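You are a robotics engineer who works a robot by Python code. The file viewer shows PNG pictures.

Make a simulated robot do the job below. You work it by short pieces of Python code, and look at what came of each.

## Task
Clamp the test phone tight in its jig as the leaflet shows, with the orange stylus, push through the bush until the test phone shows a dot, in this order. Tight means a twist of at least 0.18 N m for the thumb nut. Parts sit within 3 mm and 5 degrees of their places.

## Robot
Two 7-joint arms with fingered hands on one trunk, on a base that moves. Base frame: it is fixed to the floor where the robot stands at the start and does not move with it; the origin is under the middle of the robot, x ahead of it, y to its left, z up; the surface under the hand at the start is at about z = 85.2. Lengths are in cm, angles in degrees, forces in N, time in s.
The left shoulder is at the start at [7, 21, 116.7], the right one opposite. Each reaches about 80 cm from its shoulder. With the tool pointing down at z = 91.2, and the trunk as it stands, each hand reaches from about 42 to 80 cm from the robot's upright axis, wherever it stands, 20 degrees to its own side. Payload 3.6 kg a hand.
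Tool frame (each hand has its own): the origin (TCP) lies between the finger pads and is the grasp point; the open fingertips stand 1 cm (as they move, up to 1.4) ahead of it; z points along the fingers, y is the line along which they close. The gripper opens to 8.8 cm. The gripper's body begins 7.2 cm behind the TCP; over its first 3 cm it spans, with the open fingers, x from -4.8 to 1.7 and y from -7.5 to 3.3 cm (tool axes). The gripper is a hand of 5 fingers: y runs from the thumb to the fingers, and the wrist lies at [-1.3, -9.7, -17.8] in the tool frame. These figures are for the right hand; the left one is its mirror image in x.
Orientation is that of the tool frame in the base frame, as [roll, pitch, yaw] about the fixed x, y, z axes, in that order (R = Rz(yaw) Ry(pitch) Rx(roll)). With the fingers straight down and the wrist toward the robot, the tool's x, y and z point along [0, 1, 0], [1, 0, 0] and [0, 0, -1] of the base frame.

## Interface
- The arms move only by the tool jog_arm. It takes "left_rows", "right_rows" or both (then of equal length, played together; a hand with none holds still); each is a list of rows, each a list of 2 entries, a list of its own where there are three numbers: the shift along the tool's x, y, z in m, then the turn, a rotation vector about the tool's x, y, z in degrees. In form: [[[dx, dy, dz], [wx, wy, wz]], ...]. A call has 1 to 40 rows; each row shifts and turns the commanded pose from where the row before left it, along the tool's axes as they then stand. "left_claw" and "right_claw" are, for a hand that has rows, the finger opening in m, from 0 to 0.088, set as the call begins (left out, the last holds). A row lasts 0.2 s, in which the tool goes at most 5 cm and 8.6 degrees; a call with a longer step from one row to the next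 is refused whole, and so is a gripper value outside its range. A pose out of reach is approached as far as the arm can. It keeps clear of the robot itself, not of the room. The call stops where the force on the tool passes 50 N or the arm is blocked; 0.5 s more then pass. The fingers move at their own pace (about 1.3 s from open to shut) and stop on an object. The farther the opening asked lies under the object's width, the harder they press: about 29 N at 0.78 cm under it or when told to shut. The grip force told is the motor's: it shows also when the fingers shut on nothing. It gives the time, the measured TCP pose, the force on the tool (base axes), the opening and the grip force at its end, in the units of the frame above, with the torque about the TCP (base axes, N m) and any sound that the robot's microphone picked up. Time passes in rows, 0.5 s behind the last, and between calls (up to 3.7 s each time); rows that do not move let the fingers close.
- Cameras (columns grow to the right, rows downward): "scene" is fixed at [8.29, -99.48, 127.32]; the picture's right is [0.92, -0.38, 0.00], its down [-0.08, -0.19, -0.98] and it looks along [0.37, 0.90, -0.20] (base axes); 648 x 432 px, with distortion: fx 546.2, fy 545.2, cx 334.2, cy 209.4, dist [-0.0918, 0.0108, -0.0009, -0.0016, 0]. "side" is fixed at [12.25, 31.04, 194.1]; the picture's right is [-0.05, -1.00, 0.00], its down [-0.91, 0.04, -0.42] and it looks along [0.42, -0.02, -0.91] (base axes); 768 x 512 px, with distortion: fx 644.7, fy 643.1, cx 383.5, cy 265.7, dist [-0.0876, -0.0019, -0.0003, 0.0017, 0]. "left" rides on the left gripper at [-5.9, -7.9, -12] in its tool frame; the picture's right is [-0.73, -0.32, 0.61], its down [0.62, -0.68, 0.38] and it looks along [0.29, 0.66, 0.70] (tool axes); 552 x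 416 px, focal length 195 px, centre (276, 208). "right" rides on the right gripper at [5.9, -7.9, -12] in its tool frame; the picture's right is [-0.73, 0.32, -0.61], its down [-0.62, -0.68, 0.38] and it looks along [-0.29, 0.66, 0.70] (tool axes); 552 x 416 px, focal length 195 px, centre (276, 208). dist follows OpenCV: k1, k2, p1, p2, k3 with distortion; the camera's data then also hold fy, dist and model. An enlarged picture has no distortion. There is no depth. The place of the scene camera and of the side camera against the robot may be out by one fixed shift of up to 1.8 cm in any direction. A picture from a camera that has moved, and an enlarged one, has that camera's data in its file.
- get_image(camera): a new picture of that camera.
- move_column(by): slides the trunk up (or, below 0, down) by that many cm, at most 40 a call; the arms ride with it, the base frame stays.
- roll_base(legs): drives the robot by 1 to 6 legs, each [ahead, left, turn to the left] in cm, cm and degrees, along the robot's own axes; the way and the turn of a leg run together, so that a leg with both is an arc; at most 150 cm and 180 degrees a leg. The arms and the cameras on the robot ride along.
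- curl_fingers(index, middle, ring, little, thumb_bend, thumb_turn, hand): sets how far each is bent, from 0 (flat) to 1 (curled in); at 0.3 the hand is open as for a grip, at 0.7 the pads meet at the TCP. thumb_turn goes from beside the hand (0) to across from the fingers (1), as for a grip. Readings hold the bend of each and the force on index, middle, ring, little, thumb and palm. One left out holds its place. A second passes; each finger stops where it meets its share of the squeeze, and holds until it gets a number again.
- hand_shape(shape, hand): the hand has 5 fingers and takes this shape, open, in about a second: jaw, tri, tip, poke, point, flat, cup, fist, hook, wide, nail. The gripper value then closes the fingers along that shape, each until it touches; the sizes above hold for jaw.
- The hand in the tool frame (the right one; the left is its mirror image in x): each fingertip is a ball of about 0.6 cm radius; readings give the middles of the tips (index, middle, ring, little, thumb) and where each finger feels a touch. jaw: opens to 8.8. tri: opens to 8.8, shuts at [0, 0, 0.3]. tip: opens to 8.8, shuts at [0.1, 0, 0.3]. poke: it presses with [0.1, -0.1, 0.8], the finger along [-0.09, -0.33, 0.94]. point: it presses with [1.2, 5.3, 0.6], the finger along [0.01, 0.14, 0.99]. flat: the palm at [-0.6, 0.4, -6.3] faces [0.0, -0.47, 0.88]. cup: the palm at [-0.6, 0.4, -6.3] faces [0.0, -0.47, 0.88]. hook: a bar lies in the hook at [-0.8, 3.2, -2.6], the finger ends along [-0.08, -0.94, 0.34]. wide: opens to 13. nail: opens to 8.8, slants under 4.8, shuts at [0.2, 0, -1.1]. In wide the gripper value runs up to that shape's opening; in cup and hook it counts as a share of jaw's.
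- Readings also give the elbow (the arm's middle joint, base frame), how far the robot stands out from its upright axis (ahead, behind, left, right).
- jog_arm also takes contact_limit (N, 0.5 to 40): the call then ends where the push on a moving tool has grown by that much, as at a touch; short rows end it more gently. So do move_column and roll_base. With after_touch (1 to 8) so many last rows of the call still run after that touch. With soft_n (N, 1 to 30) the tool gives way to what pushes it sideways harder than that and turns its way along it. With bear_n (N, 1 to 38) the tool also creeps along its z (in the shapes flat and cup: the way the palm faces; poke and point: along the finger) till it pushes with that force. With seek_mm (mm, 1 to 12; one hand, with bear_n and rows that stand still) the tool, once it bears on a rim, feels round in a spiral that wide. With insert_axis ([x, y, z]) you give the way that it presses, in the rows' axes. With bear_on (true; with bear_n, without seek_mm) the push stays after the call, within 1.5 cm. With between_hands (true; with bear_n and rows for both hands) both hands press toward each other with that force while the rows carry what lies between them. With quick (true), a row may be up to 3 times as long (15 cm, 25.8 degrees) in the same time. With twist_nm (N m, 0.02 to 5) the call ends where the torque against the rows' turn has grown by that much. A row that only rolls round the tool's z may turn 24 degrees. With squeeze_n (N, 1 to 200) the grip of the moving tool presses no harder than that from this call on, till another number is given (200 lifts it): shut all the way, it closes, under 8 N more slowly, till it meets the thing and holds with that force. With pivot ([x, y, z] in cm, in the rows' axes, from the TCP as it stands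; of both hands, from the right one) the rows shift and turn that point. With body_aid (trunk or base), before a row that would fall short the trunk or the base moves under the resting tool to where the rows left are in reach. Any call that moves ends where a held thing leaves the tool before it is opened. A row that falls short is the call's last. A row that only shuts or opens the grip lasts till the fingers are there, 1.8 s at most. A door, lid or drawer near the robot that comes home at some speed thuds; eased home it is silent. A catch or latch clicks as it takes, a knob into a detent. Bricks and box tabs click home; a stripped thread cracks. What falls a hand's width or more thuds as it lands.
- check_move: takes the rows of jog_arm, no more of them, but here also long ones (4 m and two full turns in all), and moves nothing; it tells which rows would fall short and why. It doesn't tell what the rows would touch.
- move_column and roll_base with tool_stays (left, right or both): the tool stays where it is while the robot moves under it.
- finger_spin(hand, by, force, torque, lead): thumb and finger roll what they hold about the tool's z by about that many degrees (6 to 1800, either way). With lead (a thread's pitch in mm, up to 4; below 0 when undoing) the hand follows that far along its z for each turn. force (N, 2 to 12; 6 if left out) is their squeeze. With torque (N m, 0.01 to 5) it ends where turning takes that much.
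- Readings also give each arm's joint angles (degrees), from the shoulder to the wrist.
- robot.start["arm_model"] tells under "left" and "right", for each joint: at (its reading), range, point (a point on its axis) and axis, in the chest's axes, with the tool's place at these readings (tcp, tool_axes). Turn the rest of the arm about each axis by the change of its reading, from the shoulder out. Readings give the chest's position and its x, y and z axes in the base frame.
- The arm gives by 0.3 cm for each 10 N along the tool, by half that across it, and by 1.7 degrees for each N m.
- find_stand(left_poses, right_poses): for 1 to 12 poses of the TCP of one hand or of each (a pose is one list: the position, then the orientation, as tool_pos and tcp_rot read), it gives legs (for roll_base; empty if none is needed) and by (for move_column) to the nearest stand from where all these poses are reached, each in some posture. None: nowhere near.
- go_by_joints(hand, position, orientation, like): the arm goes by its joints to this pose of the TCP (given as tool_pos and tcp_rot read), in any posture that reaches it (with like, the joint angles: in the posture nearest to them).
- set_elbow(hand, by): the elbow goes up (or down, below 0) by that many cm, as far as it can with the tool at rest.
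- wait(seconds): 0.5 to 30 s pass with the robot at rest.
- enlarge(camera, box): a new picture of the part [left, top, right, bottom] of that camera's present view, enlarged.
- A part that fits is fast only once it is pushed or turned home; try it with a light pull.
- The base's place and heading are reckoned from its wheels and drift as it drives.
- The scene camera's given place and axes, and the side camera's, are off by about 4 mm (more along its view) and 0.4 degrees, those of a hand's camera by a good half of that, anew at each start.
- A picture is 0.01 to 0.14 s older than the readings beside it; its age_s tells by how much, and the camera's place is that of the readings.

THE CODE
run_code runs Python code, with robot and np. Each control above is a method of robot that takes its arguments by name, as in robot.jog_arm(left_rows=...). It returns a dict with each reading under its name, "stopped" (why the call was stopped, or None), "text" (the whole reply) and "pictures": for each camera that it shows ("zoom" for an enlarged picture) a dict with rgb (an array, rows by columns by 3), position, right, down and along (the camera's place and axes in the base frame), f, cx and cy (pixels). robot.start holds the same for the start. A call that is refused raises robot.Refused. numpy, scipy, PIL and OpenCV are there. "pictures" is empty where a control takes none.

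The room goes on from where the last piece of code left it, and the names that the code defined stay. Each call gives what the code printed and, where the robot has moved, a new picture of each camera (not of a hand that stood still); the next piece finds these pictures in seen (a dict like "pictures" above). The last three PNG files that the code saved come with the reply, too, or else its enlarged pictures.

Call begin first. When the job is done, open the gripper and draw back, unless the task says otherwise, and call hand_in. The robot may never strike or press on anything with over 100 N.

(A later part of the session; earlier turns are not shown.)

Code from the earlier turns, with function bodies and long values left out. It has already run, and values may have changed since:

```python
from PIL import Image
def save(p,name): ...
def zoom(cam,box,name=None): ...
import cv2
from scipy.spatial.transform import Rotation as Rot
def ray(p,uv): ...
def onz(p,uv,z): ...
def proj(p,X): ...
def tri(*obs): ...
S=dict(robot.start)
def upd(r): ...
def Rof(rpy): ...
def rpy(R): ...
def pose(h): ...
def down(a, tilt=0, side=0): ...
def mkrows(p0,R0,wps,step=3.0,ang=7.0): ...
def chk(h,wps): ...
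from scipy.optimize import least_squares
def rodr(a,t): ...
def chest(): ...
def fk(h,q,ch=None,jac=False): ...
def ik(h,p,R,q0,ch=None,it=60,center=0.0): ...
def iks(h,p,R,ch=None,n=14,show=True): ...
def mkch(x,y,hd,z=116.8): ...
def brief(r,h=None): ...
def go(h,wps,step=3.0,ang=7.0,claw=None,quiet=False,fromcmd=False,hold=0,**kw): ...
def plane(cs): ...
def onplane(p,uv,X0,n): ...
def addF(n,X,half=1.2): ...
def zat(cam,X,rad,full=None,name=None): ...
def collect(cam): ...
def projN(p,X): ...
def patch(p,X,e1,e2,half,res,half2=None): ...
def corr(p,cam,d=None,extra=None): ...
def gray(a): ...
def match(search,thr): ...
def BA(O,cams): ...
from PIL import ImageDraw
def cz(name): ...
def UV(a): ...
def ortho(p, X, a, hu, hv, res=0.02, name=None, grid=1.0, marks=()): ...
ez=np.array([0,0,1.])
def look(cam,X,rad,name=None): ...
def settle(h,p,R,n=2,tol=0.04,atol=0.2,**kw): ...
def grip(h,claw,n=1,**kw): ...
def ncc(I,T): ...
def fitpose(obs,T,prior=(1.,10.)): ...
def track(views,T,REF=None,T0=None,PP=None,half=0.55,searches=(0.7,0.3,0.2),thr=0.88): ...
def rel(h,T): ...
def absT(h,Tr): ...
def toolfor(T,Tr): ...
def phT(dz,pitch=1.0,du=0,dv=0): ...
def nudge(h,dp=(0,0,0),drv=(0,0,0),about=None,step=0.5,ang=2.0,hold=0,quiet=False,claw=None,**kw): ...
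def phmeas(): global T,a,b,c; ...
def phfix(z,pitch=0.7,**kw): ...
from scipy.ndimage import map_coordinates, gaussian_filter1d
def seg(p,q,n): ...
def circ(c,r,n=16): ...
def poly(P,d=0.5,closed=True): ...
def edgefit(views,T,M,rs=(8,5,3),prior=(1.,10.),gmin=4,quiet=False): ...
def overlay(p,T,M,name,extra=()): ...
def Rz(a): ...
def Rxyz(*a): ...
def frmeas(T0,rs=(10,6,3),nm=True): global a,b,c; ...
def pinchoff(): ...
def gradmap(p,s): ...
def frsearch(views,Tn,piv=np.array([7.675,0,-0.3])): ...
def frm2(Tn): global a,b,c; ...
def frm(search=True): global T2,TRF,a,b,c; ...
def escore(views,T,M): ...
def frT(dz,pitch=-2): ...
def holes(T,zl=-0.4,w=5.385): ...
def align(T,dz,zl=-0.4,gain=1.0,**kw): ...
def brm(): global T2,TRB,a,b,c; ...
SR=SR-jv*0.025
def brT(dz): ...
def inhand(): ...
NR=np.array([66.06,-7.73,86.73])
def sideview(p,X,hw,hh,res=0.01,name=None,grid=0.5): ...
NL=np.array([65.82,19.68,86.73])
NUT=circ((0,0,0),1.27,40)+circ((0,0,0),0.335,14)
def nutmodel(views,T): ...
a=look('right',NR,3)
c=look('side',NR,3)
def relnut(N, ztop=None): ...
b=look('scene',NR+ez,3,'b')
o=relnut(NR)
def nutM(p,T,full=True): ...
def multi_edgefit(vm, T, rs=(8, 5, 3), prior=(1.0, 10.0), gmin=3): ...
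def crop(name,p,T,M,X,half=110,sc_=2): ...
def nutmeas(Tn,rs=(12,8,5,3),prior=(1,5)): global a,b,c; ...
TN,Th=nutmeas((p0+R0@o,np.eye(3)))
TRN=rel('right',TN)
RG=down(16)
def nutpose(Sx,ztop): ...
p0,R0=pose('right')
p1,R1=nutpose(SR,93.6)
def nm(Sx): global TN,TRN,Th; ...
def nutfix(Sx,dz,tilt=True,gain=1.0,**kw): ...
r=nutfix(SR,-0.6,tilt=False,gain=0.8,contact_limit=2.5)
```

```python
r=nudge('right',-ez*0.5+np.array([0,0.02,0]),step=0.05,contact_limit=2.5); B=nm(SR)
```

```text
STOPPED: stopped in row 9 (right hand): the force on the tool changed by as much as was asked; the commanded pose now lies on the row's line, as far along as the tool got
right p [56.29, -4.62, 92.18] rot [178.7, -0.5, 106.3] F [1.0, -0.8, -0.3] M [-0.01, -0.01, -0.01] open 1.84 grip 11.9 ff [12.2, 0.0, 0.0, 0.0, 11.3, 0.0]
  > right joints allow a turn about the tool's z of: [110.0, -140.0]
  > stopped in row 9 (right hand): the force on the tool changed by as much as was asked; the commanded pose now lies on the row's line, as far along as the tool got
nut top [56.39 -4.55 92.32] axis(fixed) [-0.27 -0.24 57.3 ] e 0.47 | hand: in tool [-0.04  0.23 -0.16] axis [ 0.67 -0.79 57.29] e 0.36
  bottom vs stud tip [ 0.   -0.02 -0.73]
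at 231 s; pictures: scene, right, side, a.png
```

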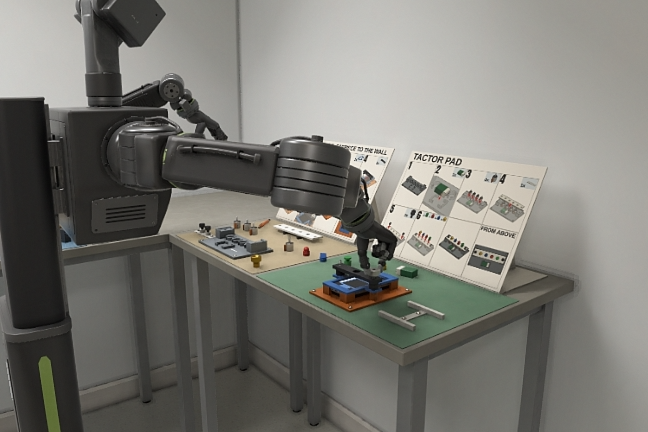

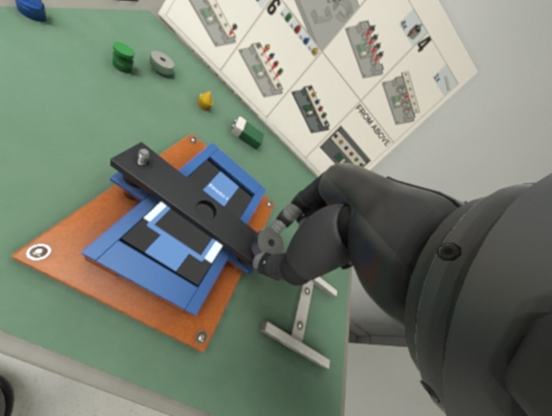

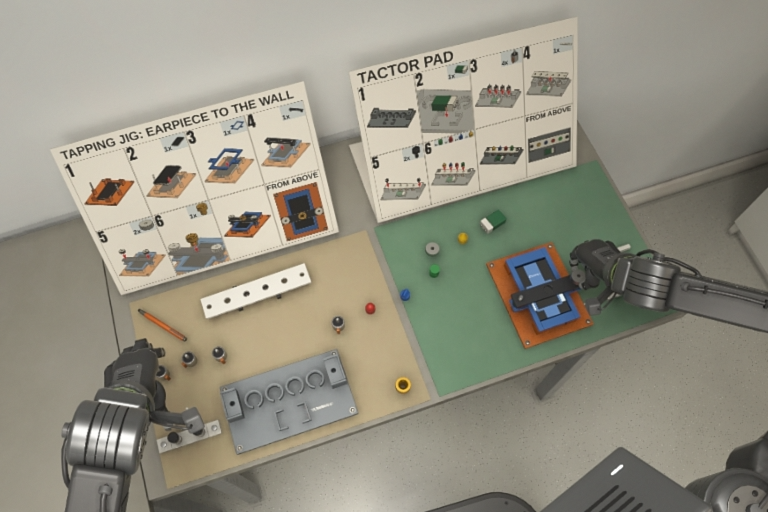

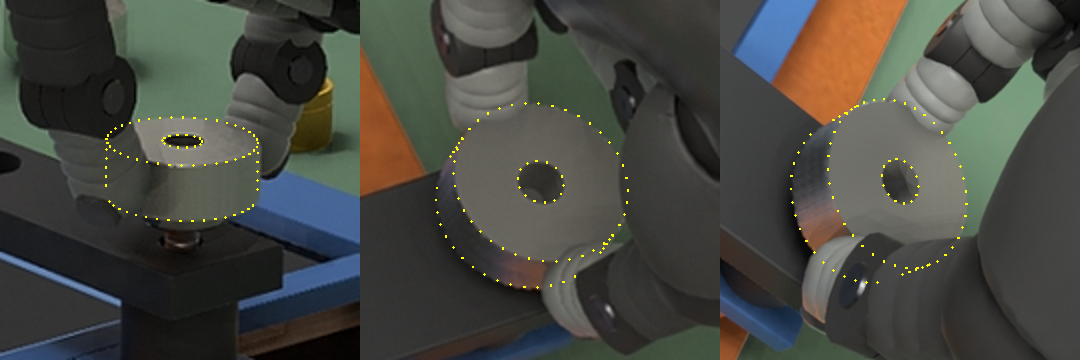

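```python
r=grip('right',0,n=4,bear_n=3); B=nm(SR)
def wturn(deg,step=6,h='right',piv=None,**kw):
    n=int(np.ceil(abs(deg)/step)); rows=[[[0,0,0],[0,0,deg/n]]]*n
    if piv is not None: kw['pivot']=list(map(float,piv))
    r=upd(robot.jog_arm(**{h+'_rows':rows},**kw)); brief(r,h); return r
r=wturn(80,step=6,bear_n=3,twist_nm=0.1,piv=[0,0.15,0]); B=nm(SR)
```

```text
right p [56.29, -4.67, 92.09] rot [178.7, -0.5, 106.3] F [0.1, -1.3, 4.3] M [0.01, -0.01, 0.02] open 1.83 grip 11.9 ff [11.5, 0.0, 0.0, 0.1, 12.2, 0.0]
  > right joints allow a turn about the tool's z of: [110.0, -140.0]
[[-0.02, 1.6, 0.3], [-0.69, -0.18, -4.93], [-2.1, -0.42, -5.47], [-3.09, -0.52, -6.03], [0.01, -1.53, 0.36]]
nut top [56.39 -4.55 92.33] axis(fixed) [-0.18 -0.29 57.3 ] e 0.48 | hand: in tool [ 0.04  0.16 -0.33] axis [-0.05 -1.15 57.29] e 0.44
  bottom vs stud tip [ 0.   -0.02 -0.72]
right p [56.32, -4.5, 92.06] rot [-179.6, -1.4, 26.4] F [0.8, -3.8, 2.3] M [-0.06, -0.02, 0.03] open 1.88 grip 12.0 ff [13.4, 0.0, 0.0, 0.1, 10.2, 0.0]
  > right joints allow a turn about the tool's z of: [30.0, -100.0]
nut top [56.4  -4.55 92.3 ] axis(fixed) [-0.61  0.57 57.29] e 0.7 | hand: in tool [-0.03  0.17 -0.16] axis [-1.43 -0.65 57.28] e 0.45
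  bottom vs stud tip [ 0.02 -0.04 -0.75]
at 235 s; pictures: scene, right, side, a.png
```

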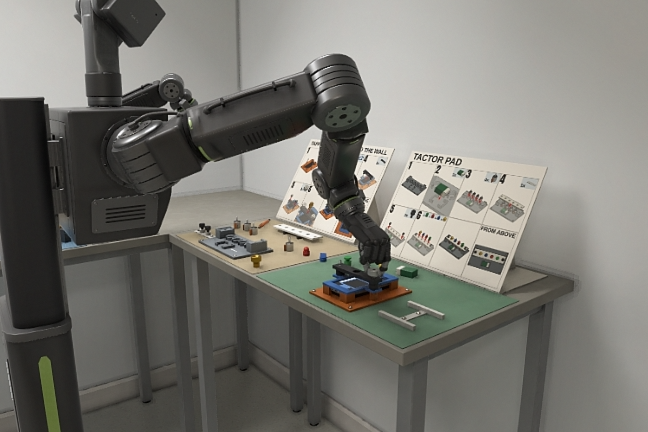

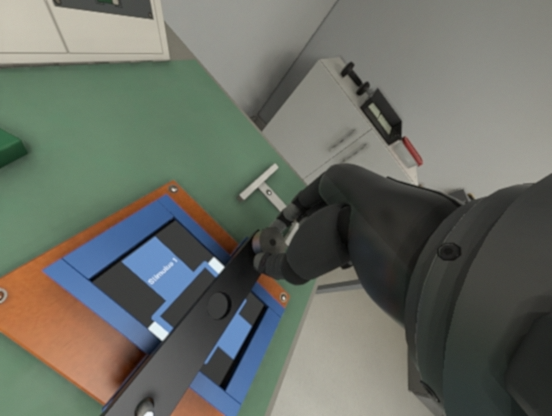

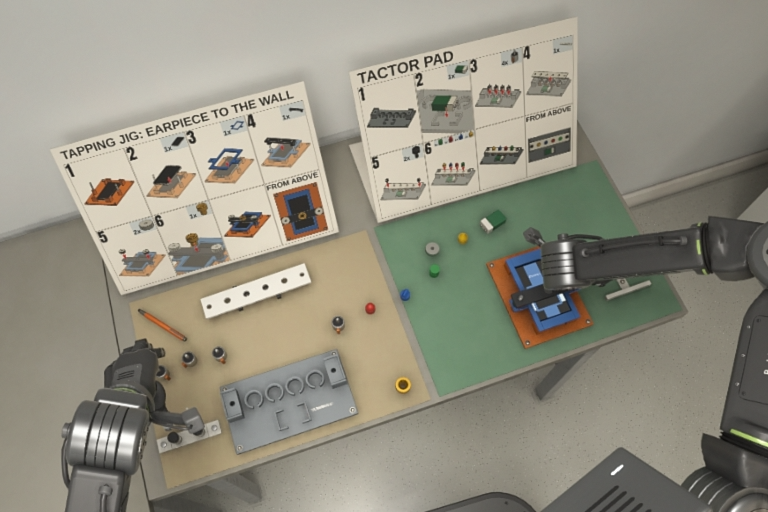

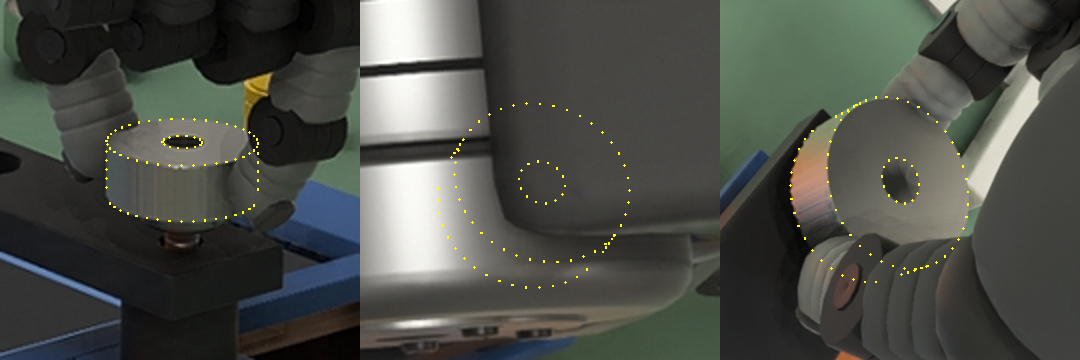

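```python
r=grip('right',4.0,n=4)
RG=down(16); p1=np.r_[SR[:2],92.12]-RG@np.array([0,0.05,0])
r=go('right',(p1,RG),step=0.5,ang=6,quiet=True); settle('right',p1,RG,n=1,tol=0.12,atol=0.6)
TRN=rel('right',TN); B=nm(SR)
r=upd(robot.finger_spin(hand='right',by=720,lead=1.0,torque=0.08,force=6)); brief(r,'right')
TRN=rel('right',(TN[0]-ez*0.15,TN[1])); B=nm(SR)
```

```text
right p [56.27, -4.47, 92.08] rot [-179.7, -1.4, 26.4] F [0.5, 0.1, -0.3] M [-0.01, 0.0, 0.0] open 3.9 grip 0.0 ff [0.0, 0.0, 0.1, 0.0, 0.0, 0.0]
  > right joints allow a turn about the tool's z of: [30.0, -100.0]
[[-0.06, 2.66, 0.47], [-0.75, -0.3, -3.99], [-2.17, -0.45, -4.69], [-3.06, -0.68, -5.22], [-0.05, -2.69, 0.2]]
settled [56.42 -4.24 92.12] err [0.07 0.3  0.  ] [ 0.32 -0.01 -0.1 ]
nut top [56.4  -4.56 92.31] axis(fixed) [ 0.05 -0.01 57.3 ] e 0.35 | hand: in tool [-0.35 -0.   -0.19] axis [ 0.94  0.23 57.29] e 0.38
  bottom vs stud tip [ 0.   -0.04 -0.74]
right p [56.4, -4.4, 91.96] rot [180.0, -0.4, 106.0] F [-0.3, 0.6, 0.0] M [-0.03, 0.02, -0.02] open 1.91 grip 0.0 ff [0.1, 0.0, 0.1, 0.0, 0.0, 0.1]
  > fingers rolled: 723.0
  > strokes: 20
nut top [56.39 -4.57 92.05] axis(fixed) [-0.31  0.28 57.3 ] e 0.49 | hand: in tool [-0.13 -0.05 -0.01] axis [ 0.48 -0.43 57.3 ] e 0.28
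  bottom vs stud tip [ 0.   -0.06 -1.  ]
at 285 s; pictures: scene, right, side, a.png
```

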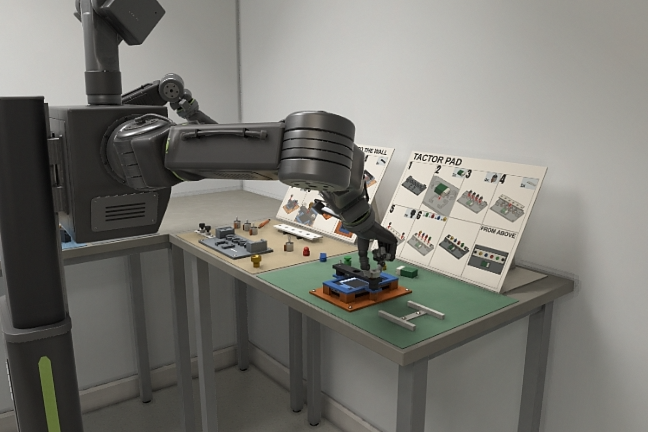

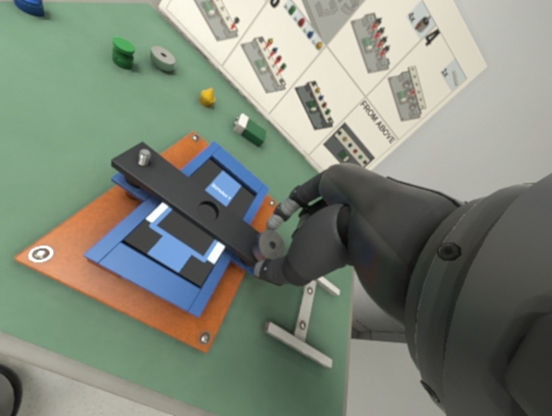

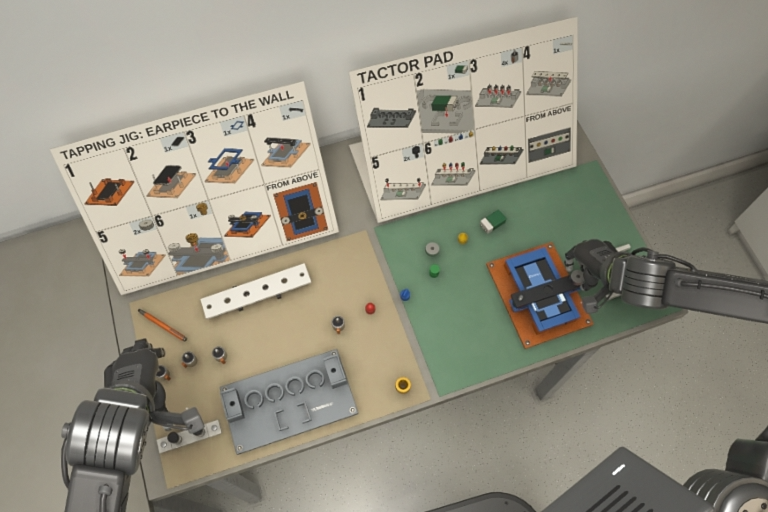

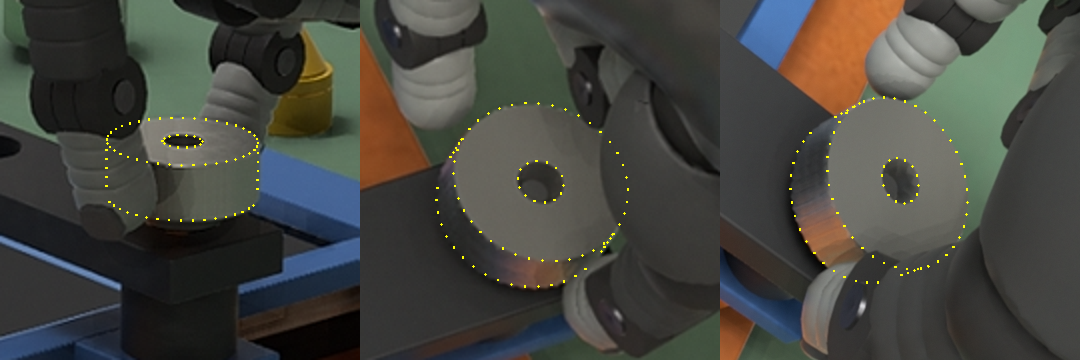

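```python
r=upd(robot.finger_spin(hand='right',by=500,lead=1.0,torque=0.05,force=6)); brief(r,'right')
TRN=rel('right',(TN[0]-ez*0.08,TN[1])); B=nm(SR)
```

```text
STOPPED: the twist at the wrist rose to the torque asked for
right p [56.38, -4.49, 91.84] rot [179.8, -0.3, 106.0] F [-0.1, -0.2, 0.2] M [-0.01, -0.01, -0.02] open 3.3 grip 0.0 ff [0.0, 0.0, 0.1, 0.0, 0.0, 0.0]
  > fingers rolled: 362.0
  > strokes: 9
  > stopped: the twist at the wrist rose to the torque asked for
nut top [56.4  -4.57 91.93] axis(fixed) [-0.01  0.24 57.3 ] e 0.49 | hand: in tool [-0.09  0.06 -0.16] axis [ 0.24 -0.88 57.29] e 0.57
  bottom vs stud tip [ 0.   -0.05 -1.12]
at 306 s; pictures: scene, right, side, a.png
```

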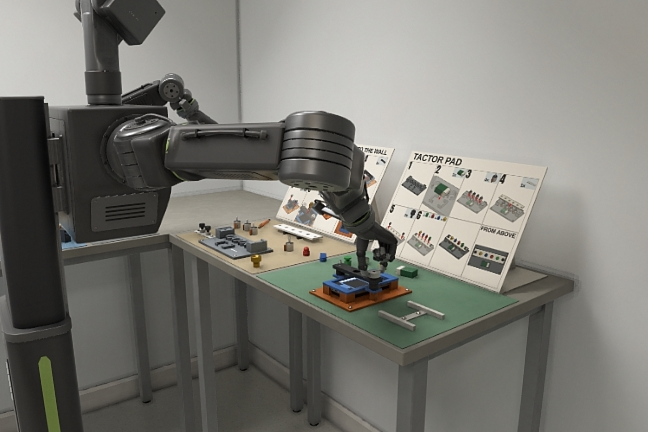

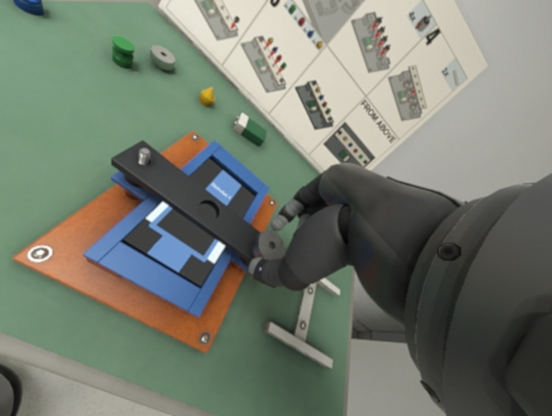

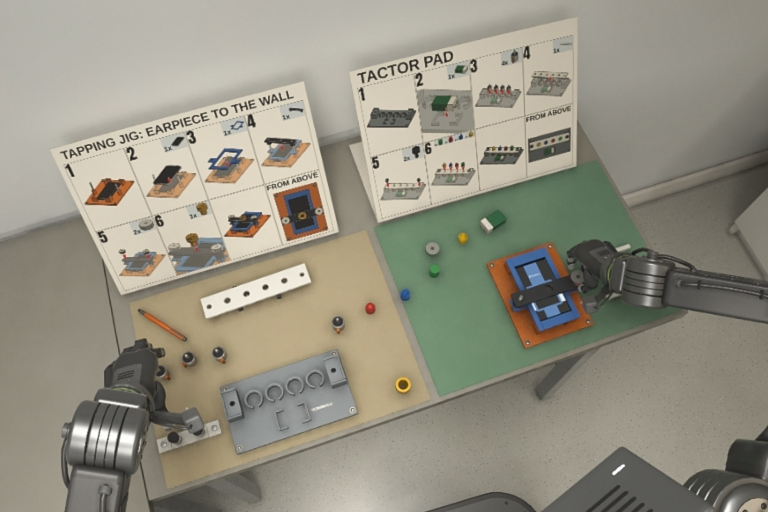

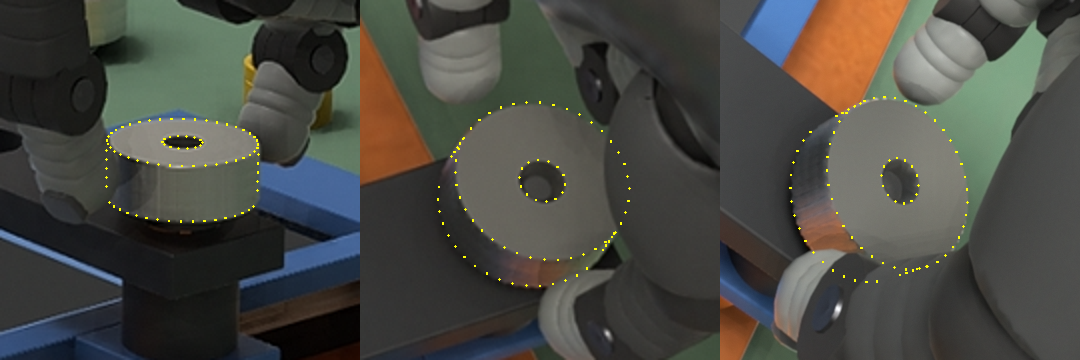

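```python
r=grip('right',3.9,n=3)
r=nudge('right',ez*4,step=0.8,quiet=True)
RG=down(45); G=NL*[1,1,0]-RG@np.array([0,0.05,0])
r=go('right',[(G+ez*96,RG),(G+ez*89.5,RG)],step=2,quiet=True)
b=look('scene',NL+ez,3,'b'); c=look('side',NL,3,'c')
T_=edgefit([b],(NL,np.eye(3)),NUT,rs=(5,3),prior=(0.2,0.05))
o=relnut(NL)
```

```text
right p [56.38, -4.48, 91.84] rot [179.9, -0.3, 106.0] F [-0.2, -0.9, -0.5] M [0.0, 0.02, 0.03] open 3.92 grip 0.1 ff [0.0, 0.0, 0.0, 0.0, 0.0, 0.0]
  > right joints allow a turn about the tool's z of: [100.0, -30.0]
[[-0.01, 2.52, 0.35], [-0.74, -0.35, -3.99], [-2.05, -0.55, -4.68], [-3.04, -0.74, -5.17], [0.02, -2.65, 0.23]]
edges [54] med px 0.2 pos [65.82 19.67 86.72] rpy [ 0.01 -0.   -0.  ]
nut in tool [ 0.31 -0.01  2.55] free fit [0.25 0.07 2.7 ]
at 313 s; pictures: scene, right, side, b.png, c.png, a.png
```

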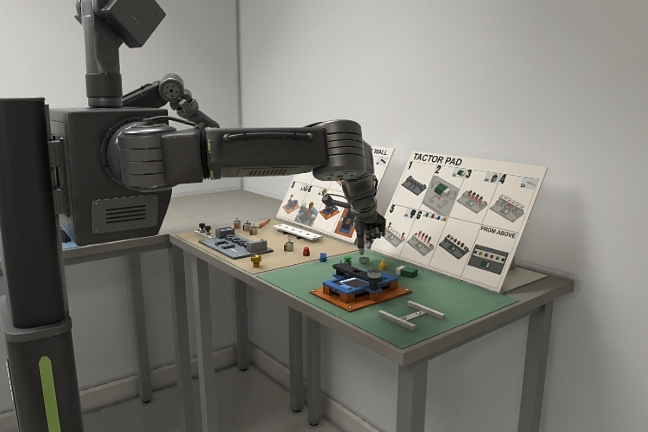

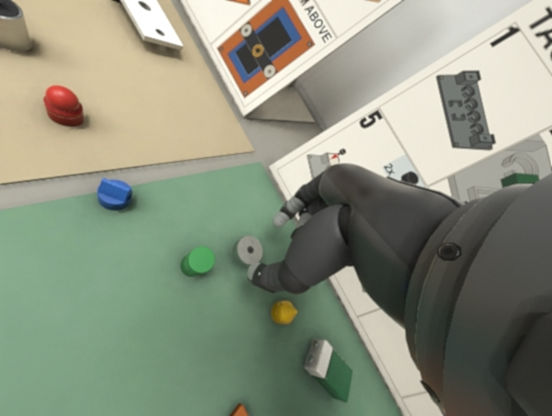

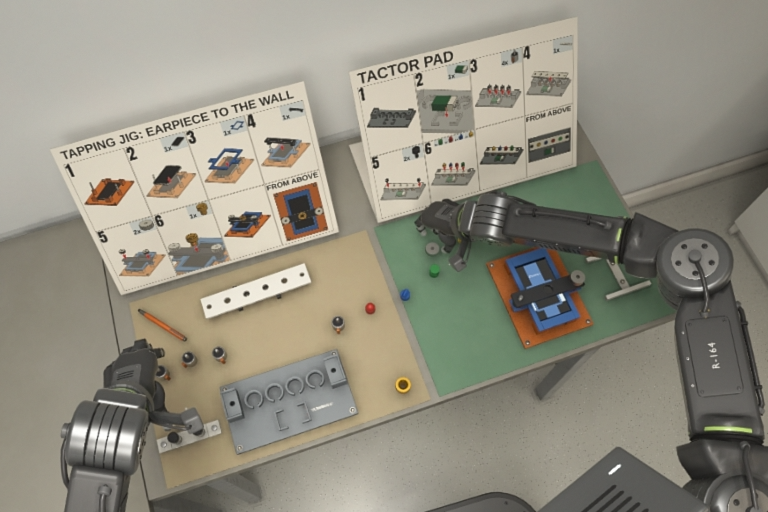

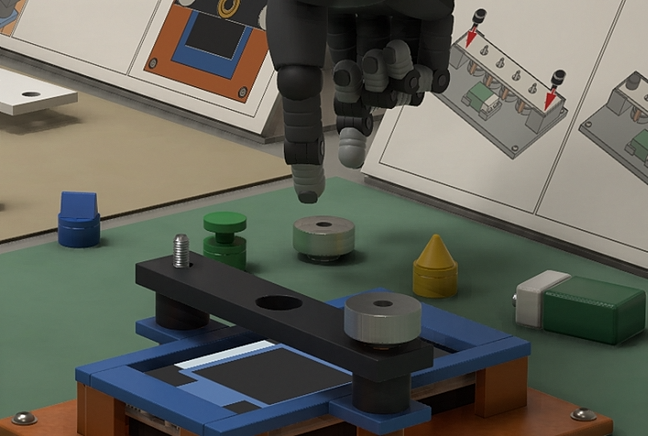

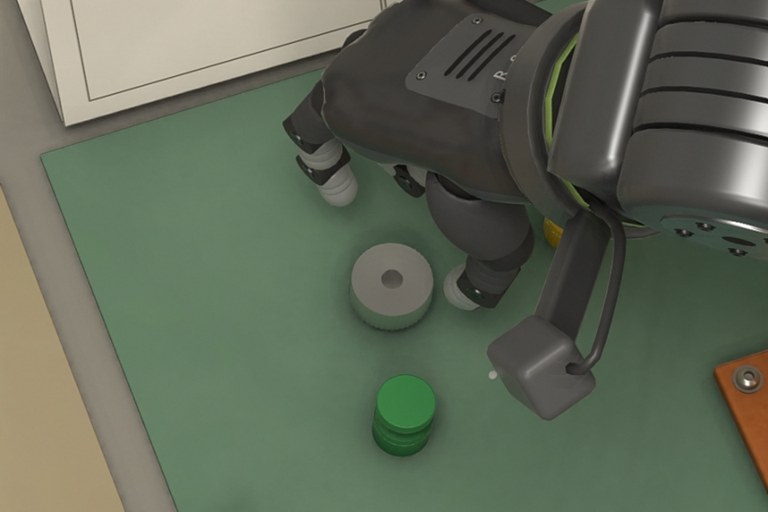

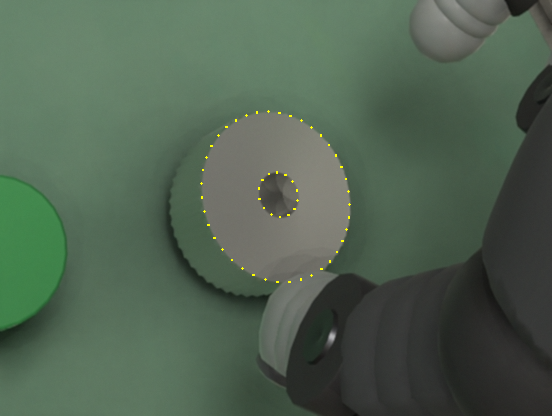

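```python
p0,R0=pose('right')
p1=p0+R0@np.array([0.28,-0.05,0])
r=go('right',[(p1,R0),(p1-ez*2.85,None)],step=0.3,contact_limit=3)
o=relnut(NL)
if np.linalg.norm(o[:2]-[0,0.08])>0.13 or abs(o[2]+0.2)>0.15:
    r=nudge('right',pose('right')[1]@((o-[0,0.08,-0.2])*0.8),quiet=True); o=relnut(NL)
r=grip('right',0,n=6,squeeze_n=12)
o=relnut(NL)
r=nudge('right',ez*2.5,step=0.4)
p0,R0=pose('right'); TN,Th=nutmeas((p0+R0@o,np.eye(3)))
```

```text
right p [65.77, 19.58, 86.57] rot [-179.9, 0.3, 134.7] F [0.4, 0.6, 0.0] M [-0.05, -0.04, 0.0] open 3.92 grip 0.0 ff [0.0, 0.0, 0.0, 0.0, 0.0, 0.0]
  > right joints allow a turn about the tool's z of: [100.0, 0.0]
nut in tool [ 0.04  0.16 -0.16] free fit [-0.06  0.3   0.05]
right p [65.71, 19.65, 86.57] rot [-179.9, 0.2, 134.5] F [0.1, 0.3, -0.2] M [-0.04, 0.03, 0.02] open 2.32 grip 11.7 ff [10.0, 0.0, 0.1, 0.0, 10.0, 0.1]
  > right joints allow a turn about the tool's z of: [100.0, 0.0]
[[-0.02, 1.65, 0.35], [-0.74, -0.3, -4.74], [-2.06, -0.62, -5.31], [-3.0, -0.54, -5.79], [0.2, -1.6, 0.25]]
nut in tool [-0.08  0.26 -0.16] free fit [-0.18  0.39  0.03]
right p [65.62, 19.7, 89.1] rot [-180.0, 0.2, 134.6] F [0.0, 1.3, -0.1] M [-0.02, 0.02, 0.03] open 2.32 grip 11.9 ff [10.0, 0.1, 0.1, 0.1, 9.9, 0.0]
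  > right joints allow a turn about the tool's z of: [100.0, -60.0]
nut top [65.84 19.69 89.31] axis(fixed) [ 0.91 -0.38 57.29] e 0.43 | hand: in tool [-0.06  0.29 -0.21] axis [ 1.2  -0.42 57.29] e 0.27
at 320 s; pictures: scene, right, side, a.png
```

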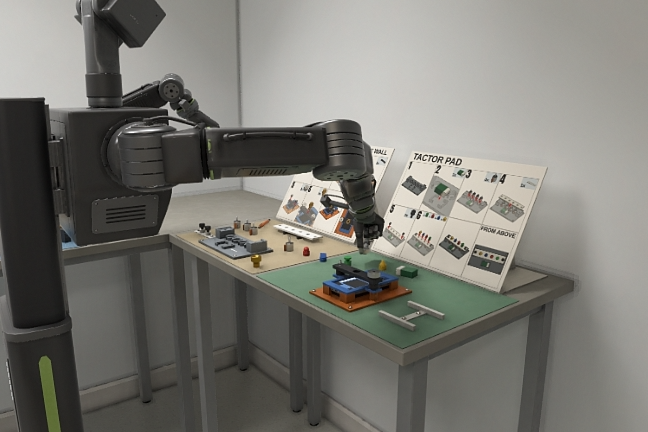

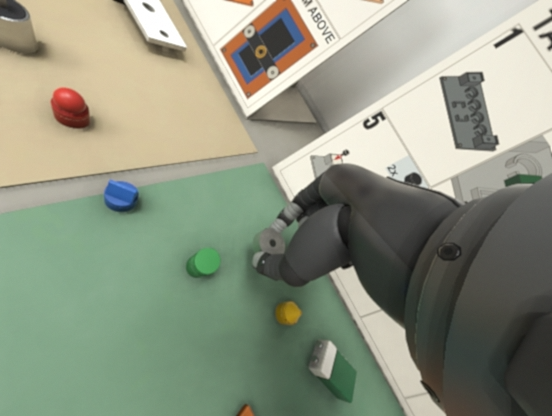

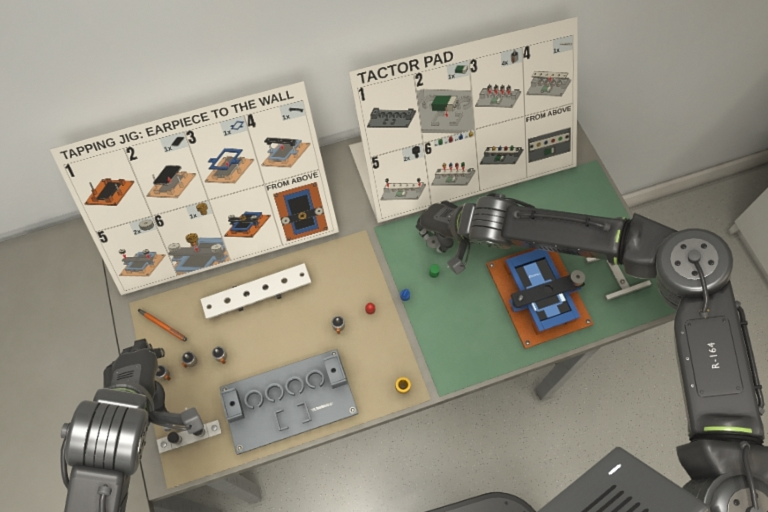

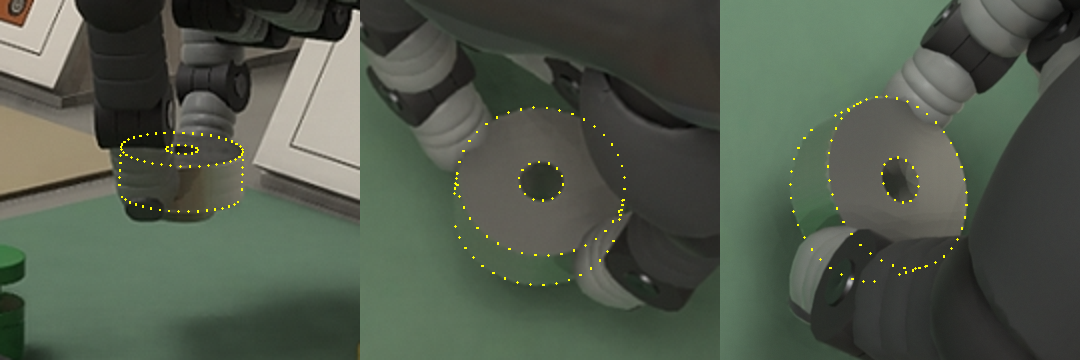

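```python
SR=np.array([56.395,-4.56,91.65]); SL=np.array([53.405,5.79,91.65]); SM=(SL+SR)/2
TRN=rel('right',TN); RG=down(20)
p0,R0=pose('right'); p1,R1=nutpose(SL,93.7)
r=go('right',[(np.r_[p0[:2],95],R0),(np.r_[p1[:2],95],R1),(p1,R1)],step=1.2); print(r['right_joint angles'])
B=nm(SL)
r=nutfix(SL,-(B[2]-91.65-0.22),contact_limit=2.5); B=nm(SL)
```

```text
right p [53.35, 5.83, 93.45] rot [-179.9, -0.2, 110.3] F [-0.4, 0.0, 0.3] M [-0.05, -0.03, -0.03] open 2.27 grip 12.0 ff [10.2, 0.0, 0.0, 0.0, 10.2, 0.0]
  > right joints allow a turn about the tool's z of: [120.0, -40.0]
[105.6, 52.6, -119.5, 126.8, 48.4, -59.3, 81.8]
nut top [53.52  5.72 93.65] axis(fixed) [ 0.88 -1.27 57.28] e 0.44 | hand: in tool [-0.22  0.21 -0.21] axis [ 1.49 -2.12 57.24] e 0.29
  bottom vs stud tip [ 0.1  -0.04  0.6 ]
right p [53.24, 5.87, 93.1] rot [179.7, 1.1, 110.3] F [-0.9, 0.0, 0.4] M [-0.01, 0.02, 0.04] open 2.27 grip 11.7 ff [10.3, 0.0, 0.0, 0.0, 10.3, 0.0]
  > right joints allow a turn about the tool's z of: [120.0, -40.0]
nut top [53.34  5.84 93.33] axis(fixed) [-0.02 -0.27 57.3 ] e 0.46 | hand: in tool [-0.07  0.05 -0.24] axis [ 0.16 -1.22 57.29] e 0.29
  bottom vs stud tip [-0.06  0.05  0.28]
at 326 s; pictures: scene, right, side, a.png
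```

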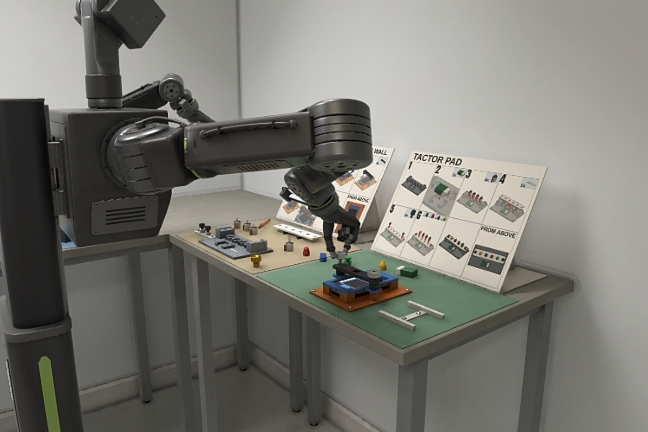

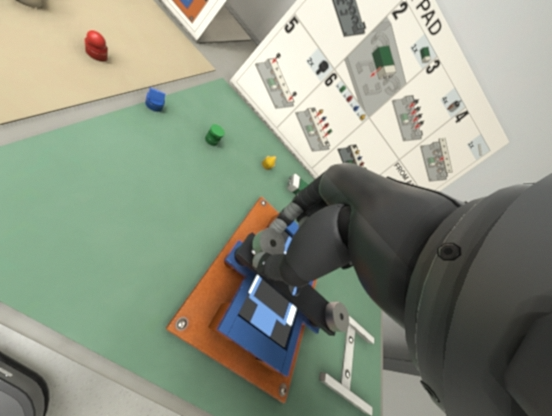

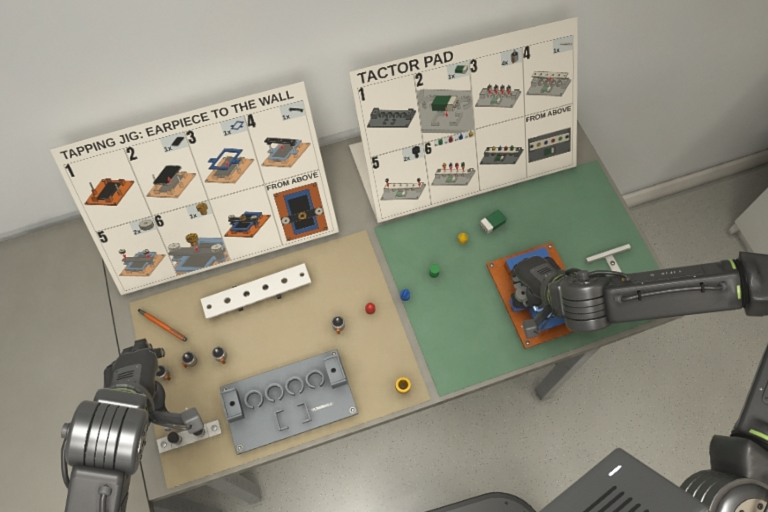

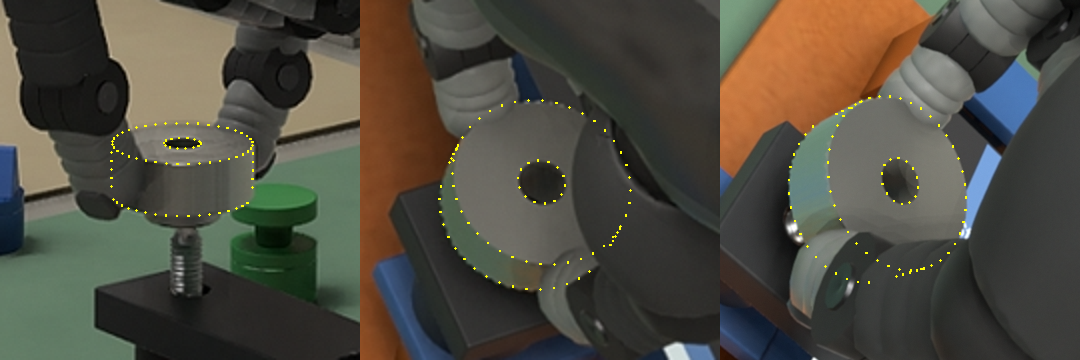

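```python
r=nutfix(SL,-0.65,tilt=False,gain=0.8,contact_limit=2.5); B=nm(SL)
if B[2]<91.55:
    r=nutfix(SL,-0.6,tilt=False,gain=0.5,contact_limit=2.5); B=nm(SL)
```

```text
right p [53.29, 5.76, 92.55] rot [179.7, 1.1, 110.4] F [0.0, 0.7, 0.1] M [0.01, -0.01, 0.0] open 2.27 grip 12.1 ff [10.2, 0.0, 0.0, 0.0, 10.2, 0.0]
  > right joints allow a turn about the tool's z of: [120.0, -40.0]
nut top [53.39  5.8  92.76] axis(fixed) [ 0.15 -0.22 57.3 ] e 0.45 | hand: in tool [ 0.05  0.17 -0.29] axis [ 1.13 -0.12 57.29] e 0.42
  bottom vs stud tip [-0.02  0.02 -0.29]
STOPPED: stopped in row 8 (right hand): the force on the tool changed by as much as was asked; the commanded pose now lies on the row's line, as far along as the tool got
right p [53.28, 5.87, 92.2] rot [179.7, 1.1, 110.3] F [-0.7, 0.4, -1.9] M [-0.03, -0.03, -0.02] open 2.23 grip 12.3 ff [9.8, 0.0, 0.0, 0.1, 10.4, 0.0]
  > right joints allow a turn about the tool's z of: [120.0, -40.0]
  > stopped in row 8 (right hand): the force on the tool changed by as much as was asked; the commanded pose now lies on the row's line, as far along as the tool got
nut top [53.4   5.8  92.35] axis(fixed) [-0.29 -1.7  57.27] e 0.48 | hand: in tool [-0.14  0.11 -0.16] axis [ 0.42 -1.34 57.28] e 0.31
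  bottom vs stud tip [ 0.    0.05 -0.7 ]
at 331 s; pictures: scene, right, side, a.png
```

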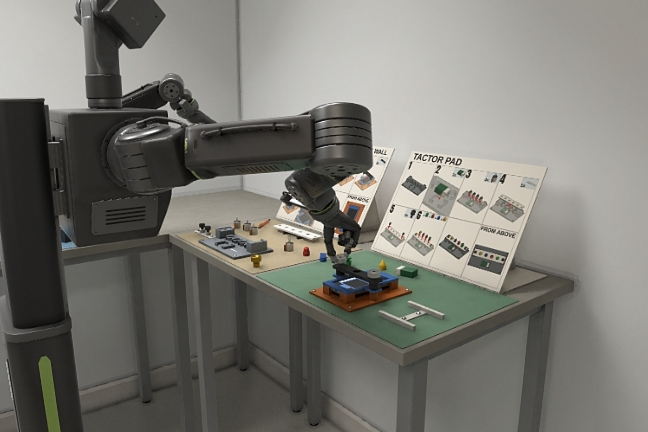

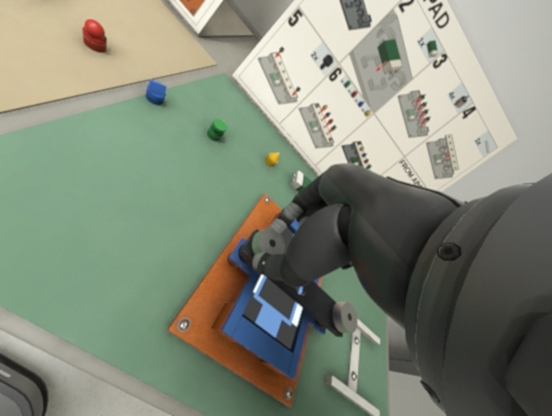

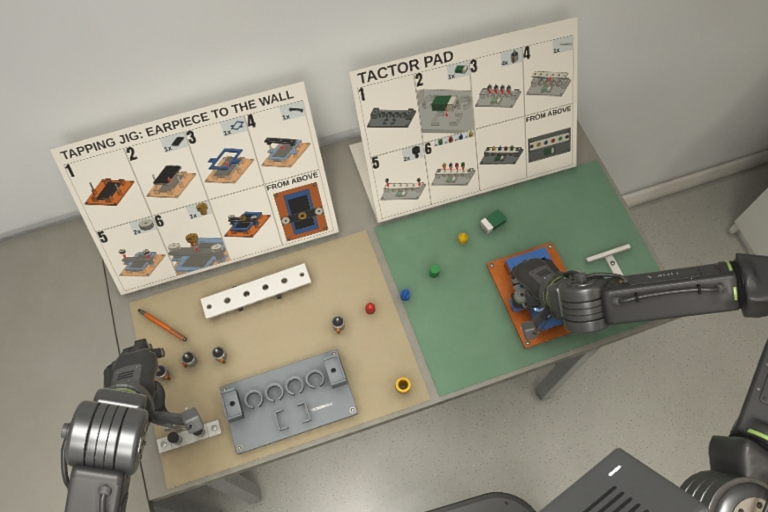

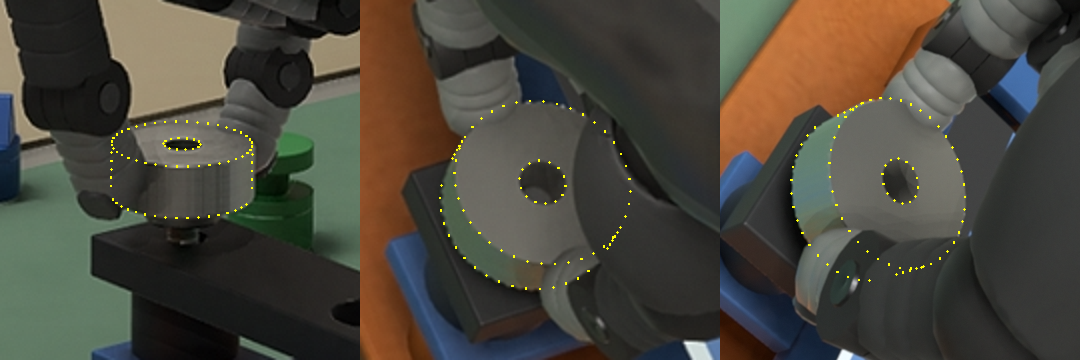

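```python
r=grip('right',0,n=4,bear_n=3)
r=wturn(60,step=6,bear_n=3,twist_nm=0.1,piv=[-0.05,0.12,0])
r=grip('right',4.0,n=4)
RG=down(20); p1=np.r_[SL[:2],92.15]-RG@np.array([0,0.08,0])
r=go('right',(p1,RG),step=0.5,ang=6,quiet=True)
TRN=rel('right',TN); B=nm(SL)
o=rel('right',Th)[0]
if np.linalg.norm(o[:2]-[0,0.1])>0.15:
    r=nudge('right',pose('right')[1]@np.r_[(o[:2]-[0,0.1])*0.8,0],quiet=True); TRN=rel('right',TN); B=nm(SL)
r=upd(robot.finger_spin(hand='right',by=720,lead=1.0,torque=0.08,force=6)); brief(r,'right')
TRN=rel('right',(TN[0]-ez*0.22,TN[1])); B=nm(SL)
```

```text
right p [53.14, 5.83, 92.07] rot [179.6, 0.9, 110.4] F [-0.9, 1.8, 3.6] M [-0.01, 0.03, 0.02] open 2.23 grip 12.1 ff [10.7, 0.0, 0.0, 0.1, 10.3, 0.0]
  > right joints allow a turn about the tool's z of: [120.0, -40.0]
[[-0.02, 1.65, 0.35], [-0.67, -0.2, -4.92], [-2.17, -0.38, -5.58], [-3.12, -0.35, -5.91], [0.0, -1.56, 0.21]]
right p [53.4, 5.91, 92.05] rot [178.7, 0.1, 50.2] F [1.2, -1.3, 2.2] M [0.01, -0.01, 0.04] open 2.18 grip 11.9 ff [11.5, 0.1, 0.0, 0.0, 10.1, 0.0]
  > right joints allow a turn about the tool's z of: [60.0, -90.0]
right p [53.37, 5.99, 91.98] rot [178.7, 0.1, 50.2] F [0.2, 0.8, -1.0] M [0.0, -0.01, 0.01] open 4.01 grip 0.3 ff [0.1, 0.0, 0.1, 0.0, 0.0, 0.1]
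  > right joints allow a turn about the tool's z of: [60.0, -90.0]
[[-0.08, 2.58, 0.31], [-0.65, -0.32, -4.07], [-2.1, -0.56, -4.69], [-2.96, -0.73, -5.22], [0.04, -2.67, 0.18]]
nut top [53.41  5.8  92.32] axis(fixed) [ 0.45 -0.63 57.29] e 0.35 | hand: in tool [ 0.03  0.27 -0.26] axis [ 0.99 -0.54 57.29] e 0.37
  bottom vs stud tip [-0.01  0.03 -0.73]
nut top [53.41  5.8  92.31] axis(fixed) [ 0.34 -0.43 57.3 ] e 0.33 | hand: in tool [-0.01 -0.04 -0.23] axis [ 1.03 -0.48 57.29] e 0.35
  bottom vs stud tip [-0.01  0.02 -0.74]
right p [53.43, 5.76, 91.98] rot [-179.8, 0.0, 110.0] F [-0.1, 0.4, 0.2] M [0.02, 0.01, 0.01] open 2.66 grip 0.1 ff [0.0, 0.1, 0.1, 0.1, 0.1, 0.0]
  > fingers rolled: 719.0
  > strokes: 18
nut top [53.41  5.79 92.05] axis(fixed) [ 0.31 -0.02 57.3 ] e 0.39 | hand: in tool [ 0.07 -0.06 -0.22] axis [ 0.73 -0.88 57.29] e 0.42
  bottom vs stud tip [-0.  0. -1.]
at 378 s; pictures: scene, right, side, a.png
```

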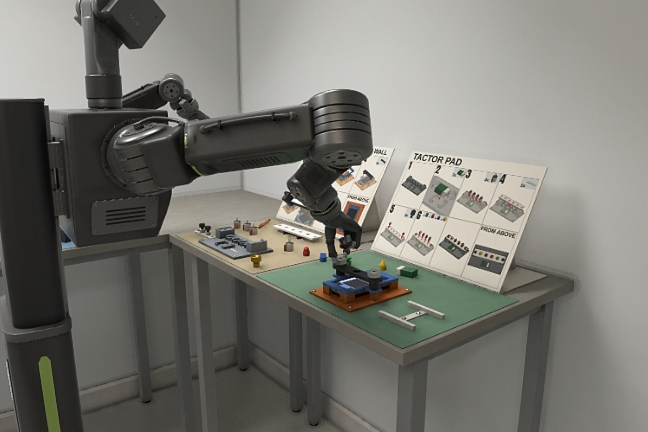

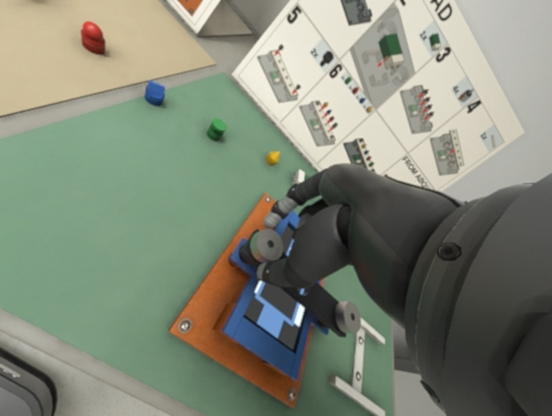

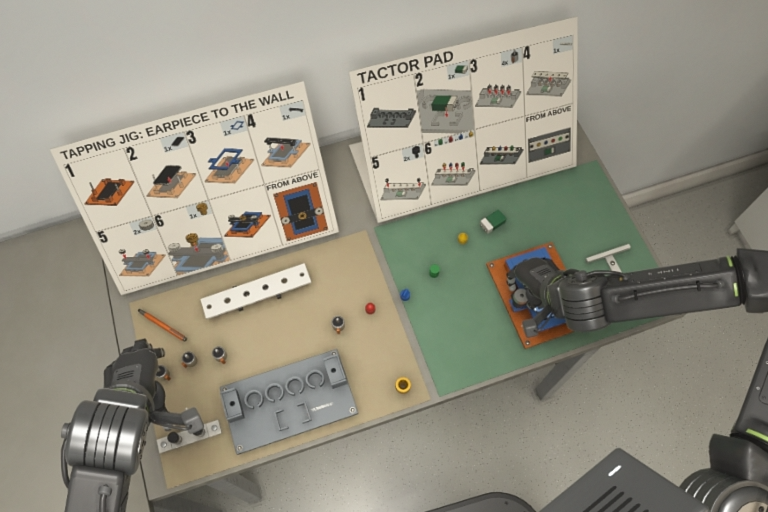

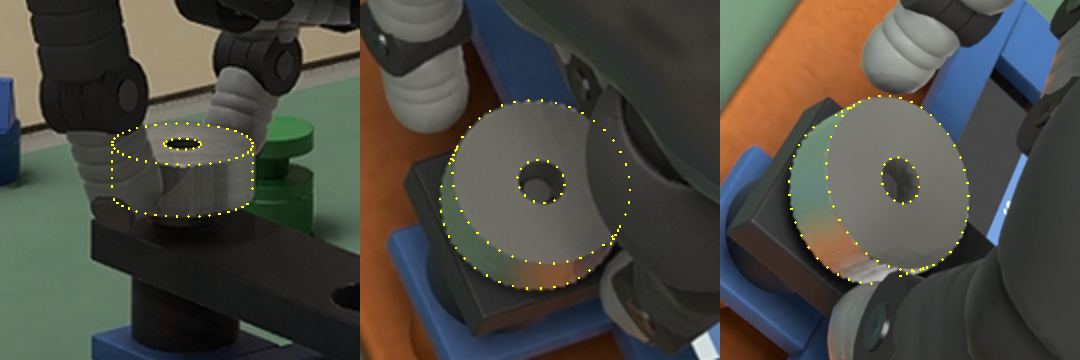

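```python
r=upd(robot.finger_spin(hand='right',by=500,lead=1.0,torque=0.06,force=6)); brief(r,'right')
TRN=rel('right',(TN[0]-ez*0.1,TN[1])); B=nm(SL)
```

```text
STOPPED: the twist at the wrist rose to the torque asked for
right p [53.38, 5.8, 91.86] rot [-179.8, 0.0, 110.0] F [-0.5, -0.1, 0.2] M [0.03, 0.01, 0.0] open 2.8 grip 0.0 ff [0.1, 0.0, 0.0, 0.0, 0.0, 0.0]
  > fingers rolled: 370.0
  > strokes: 10
  > stopped: the twist at the wrist rose to the torque asked for
nut top [53.4   5.8  91.93] axis(fixed) [ 0.21  0.08 57.3 ] e 0.37 | hand: in tool [-0.01 -0.   -0.09] axis [ 0.92 -0.38 57.29] e 0.4
  bottom vs stud tip [-0.01  0.01 -1.12]
at 401 s; pictures: scene, side, a.png
```

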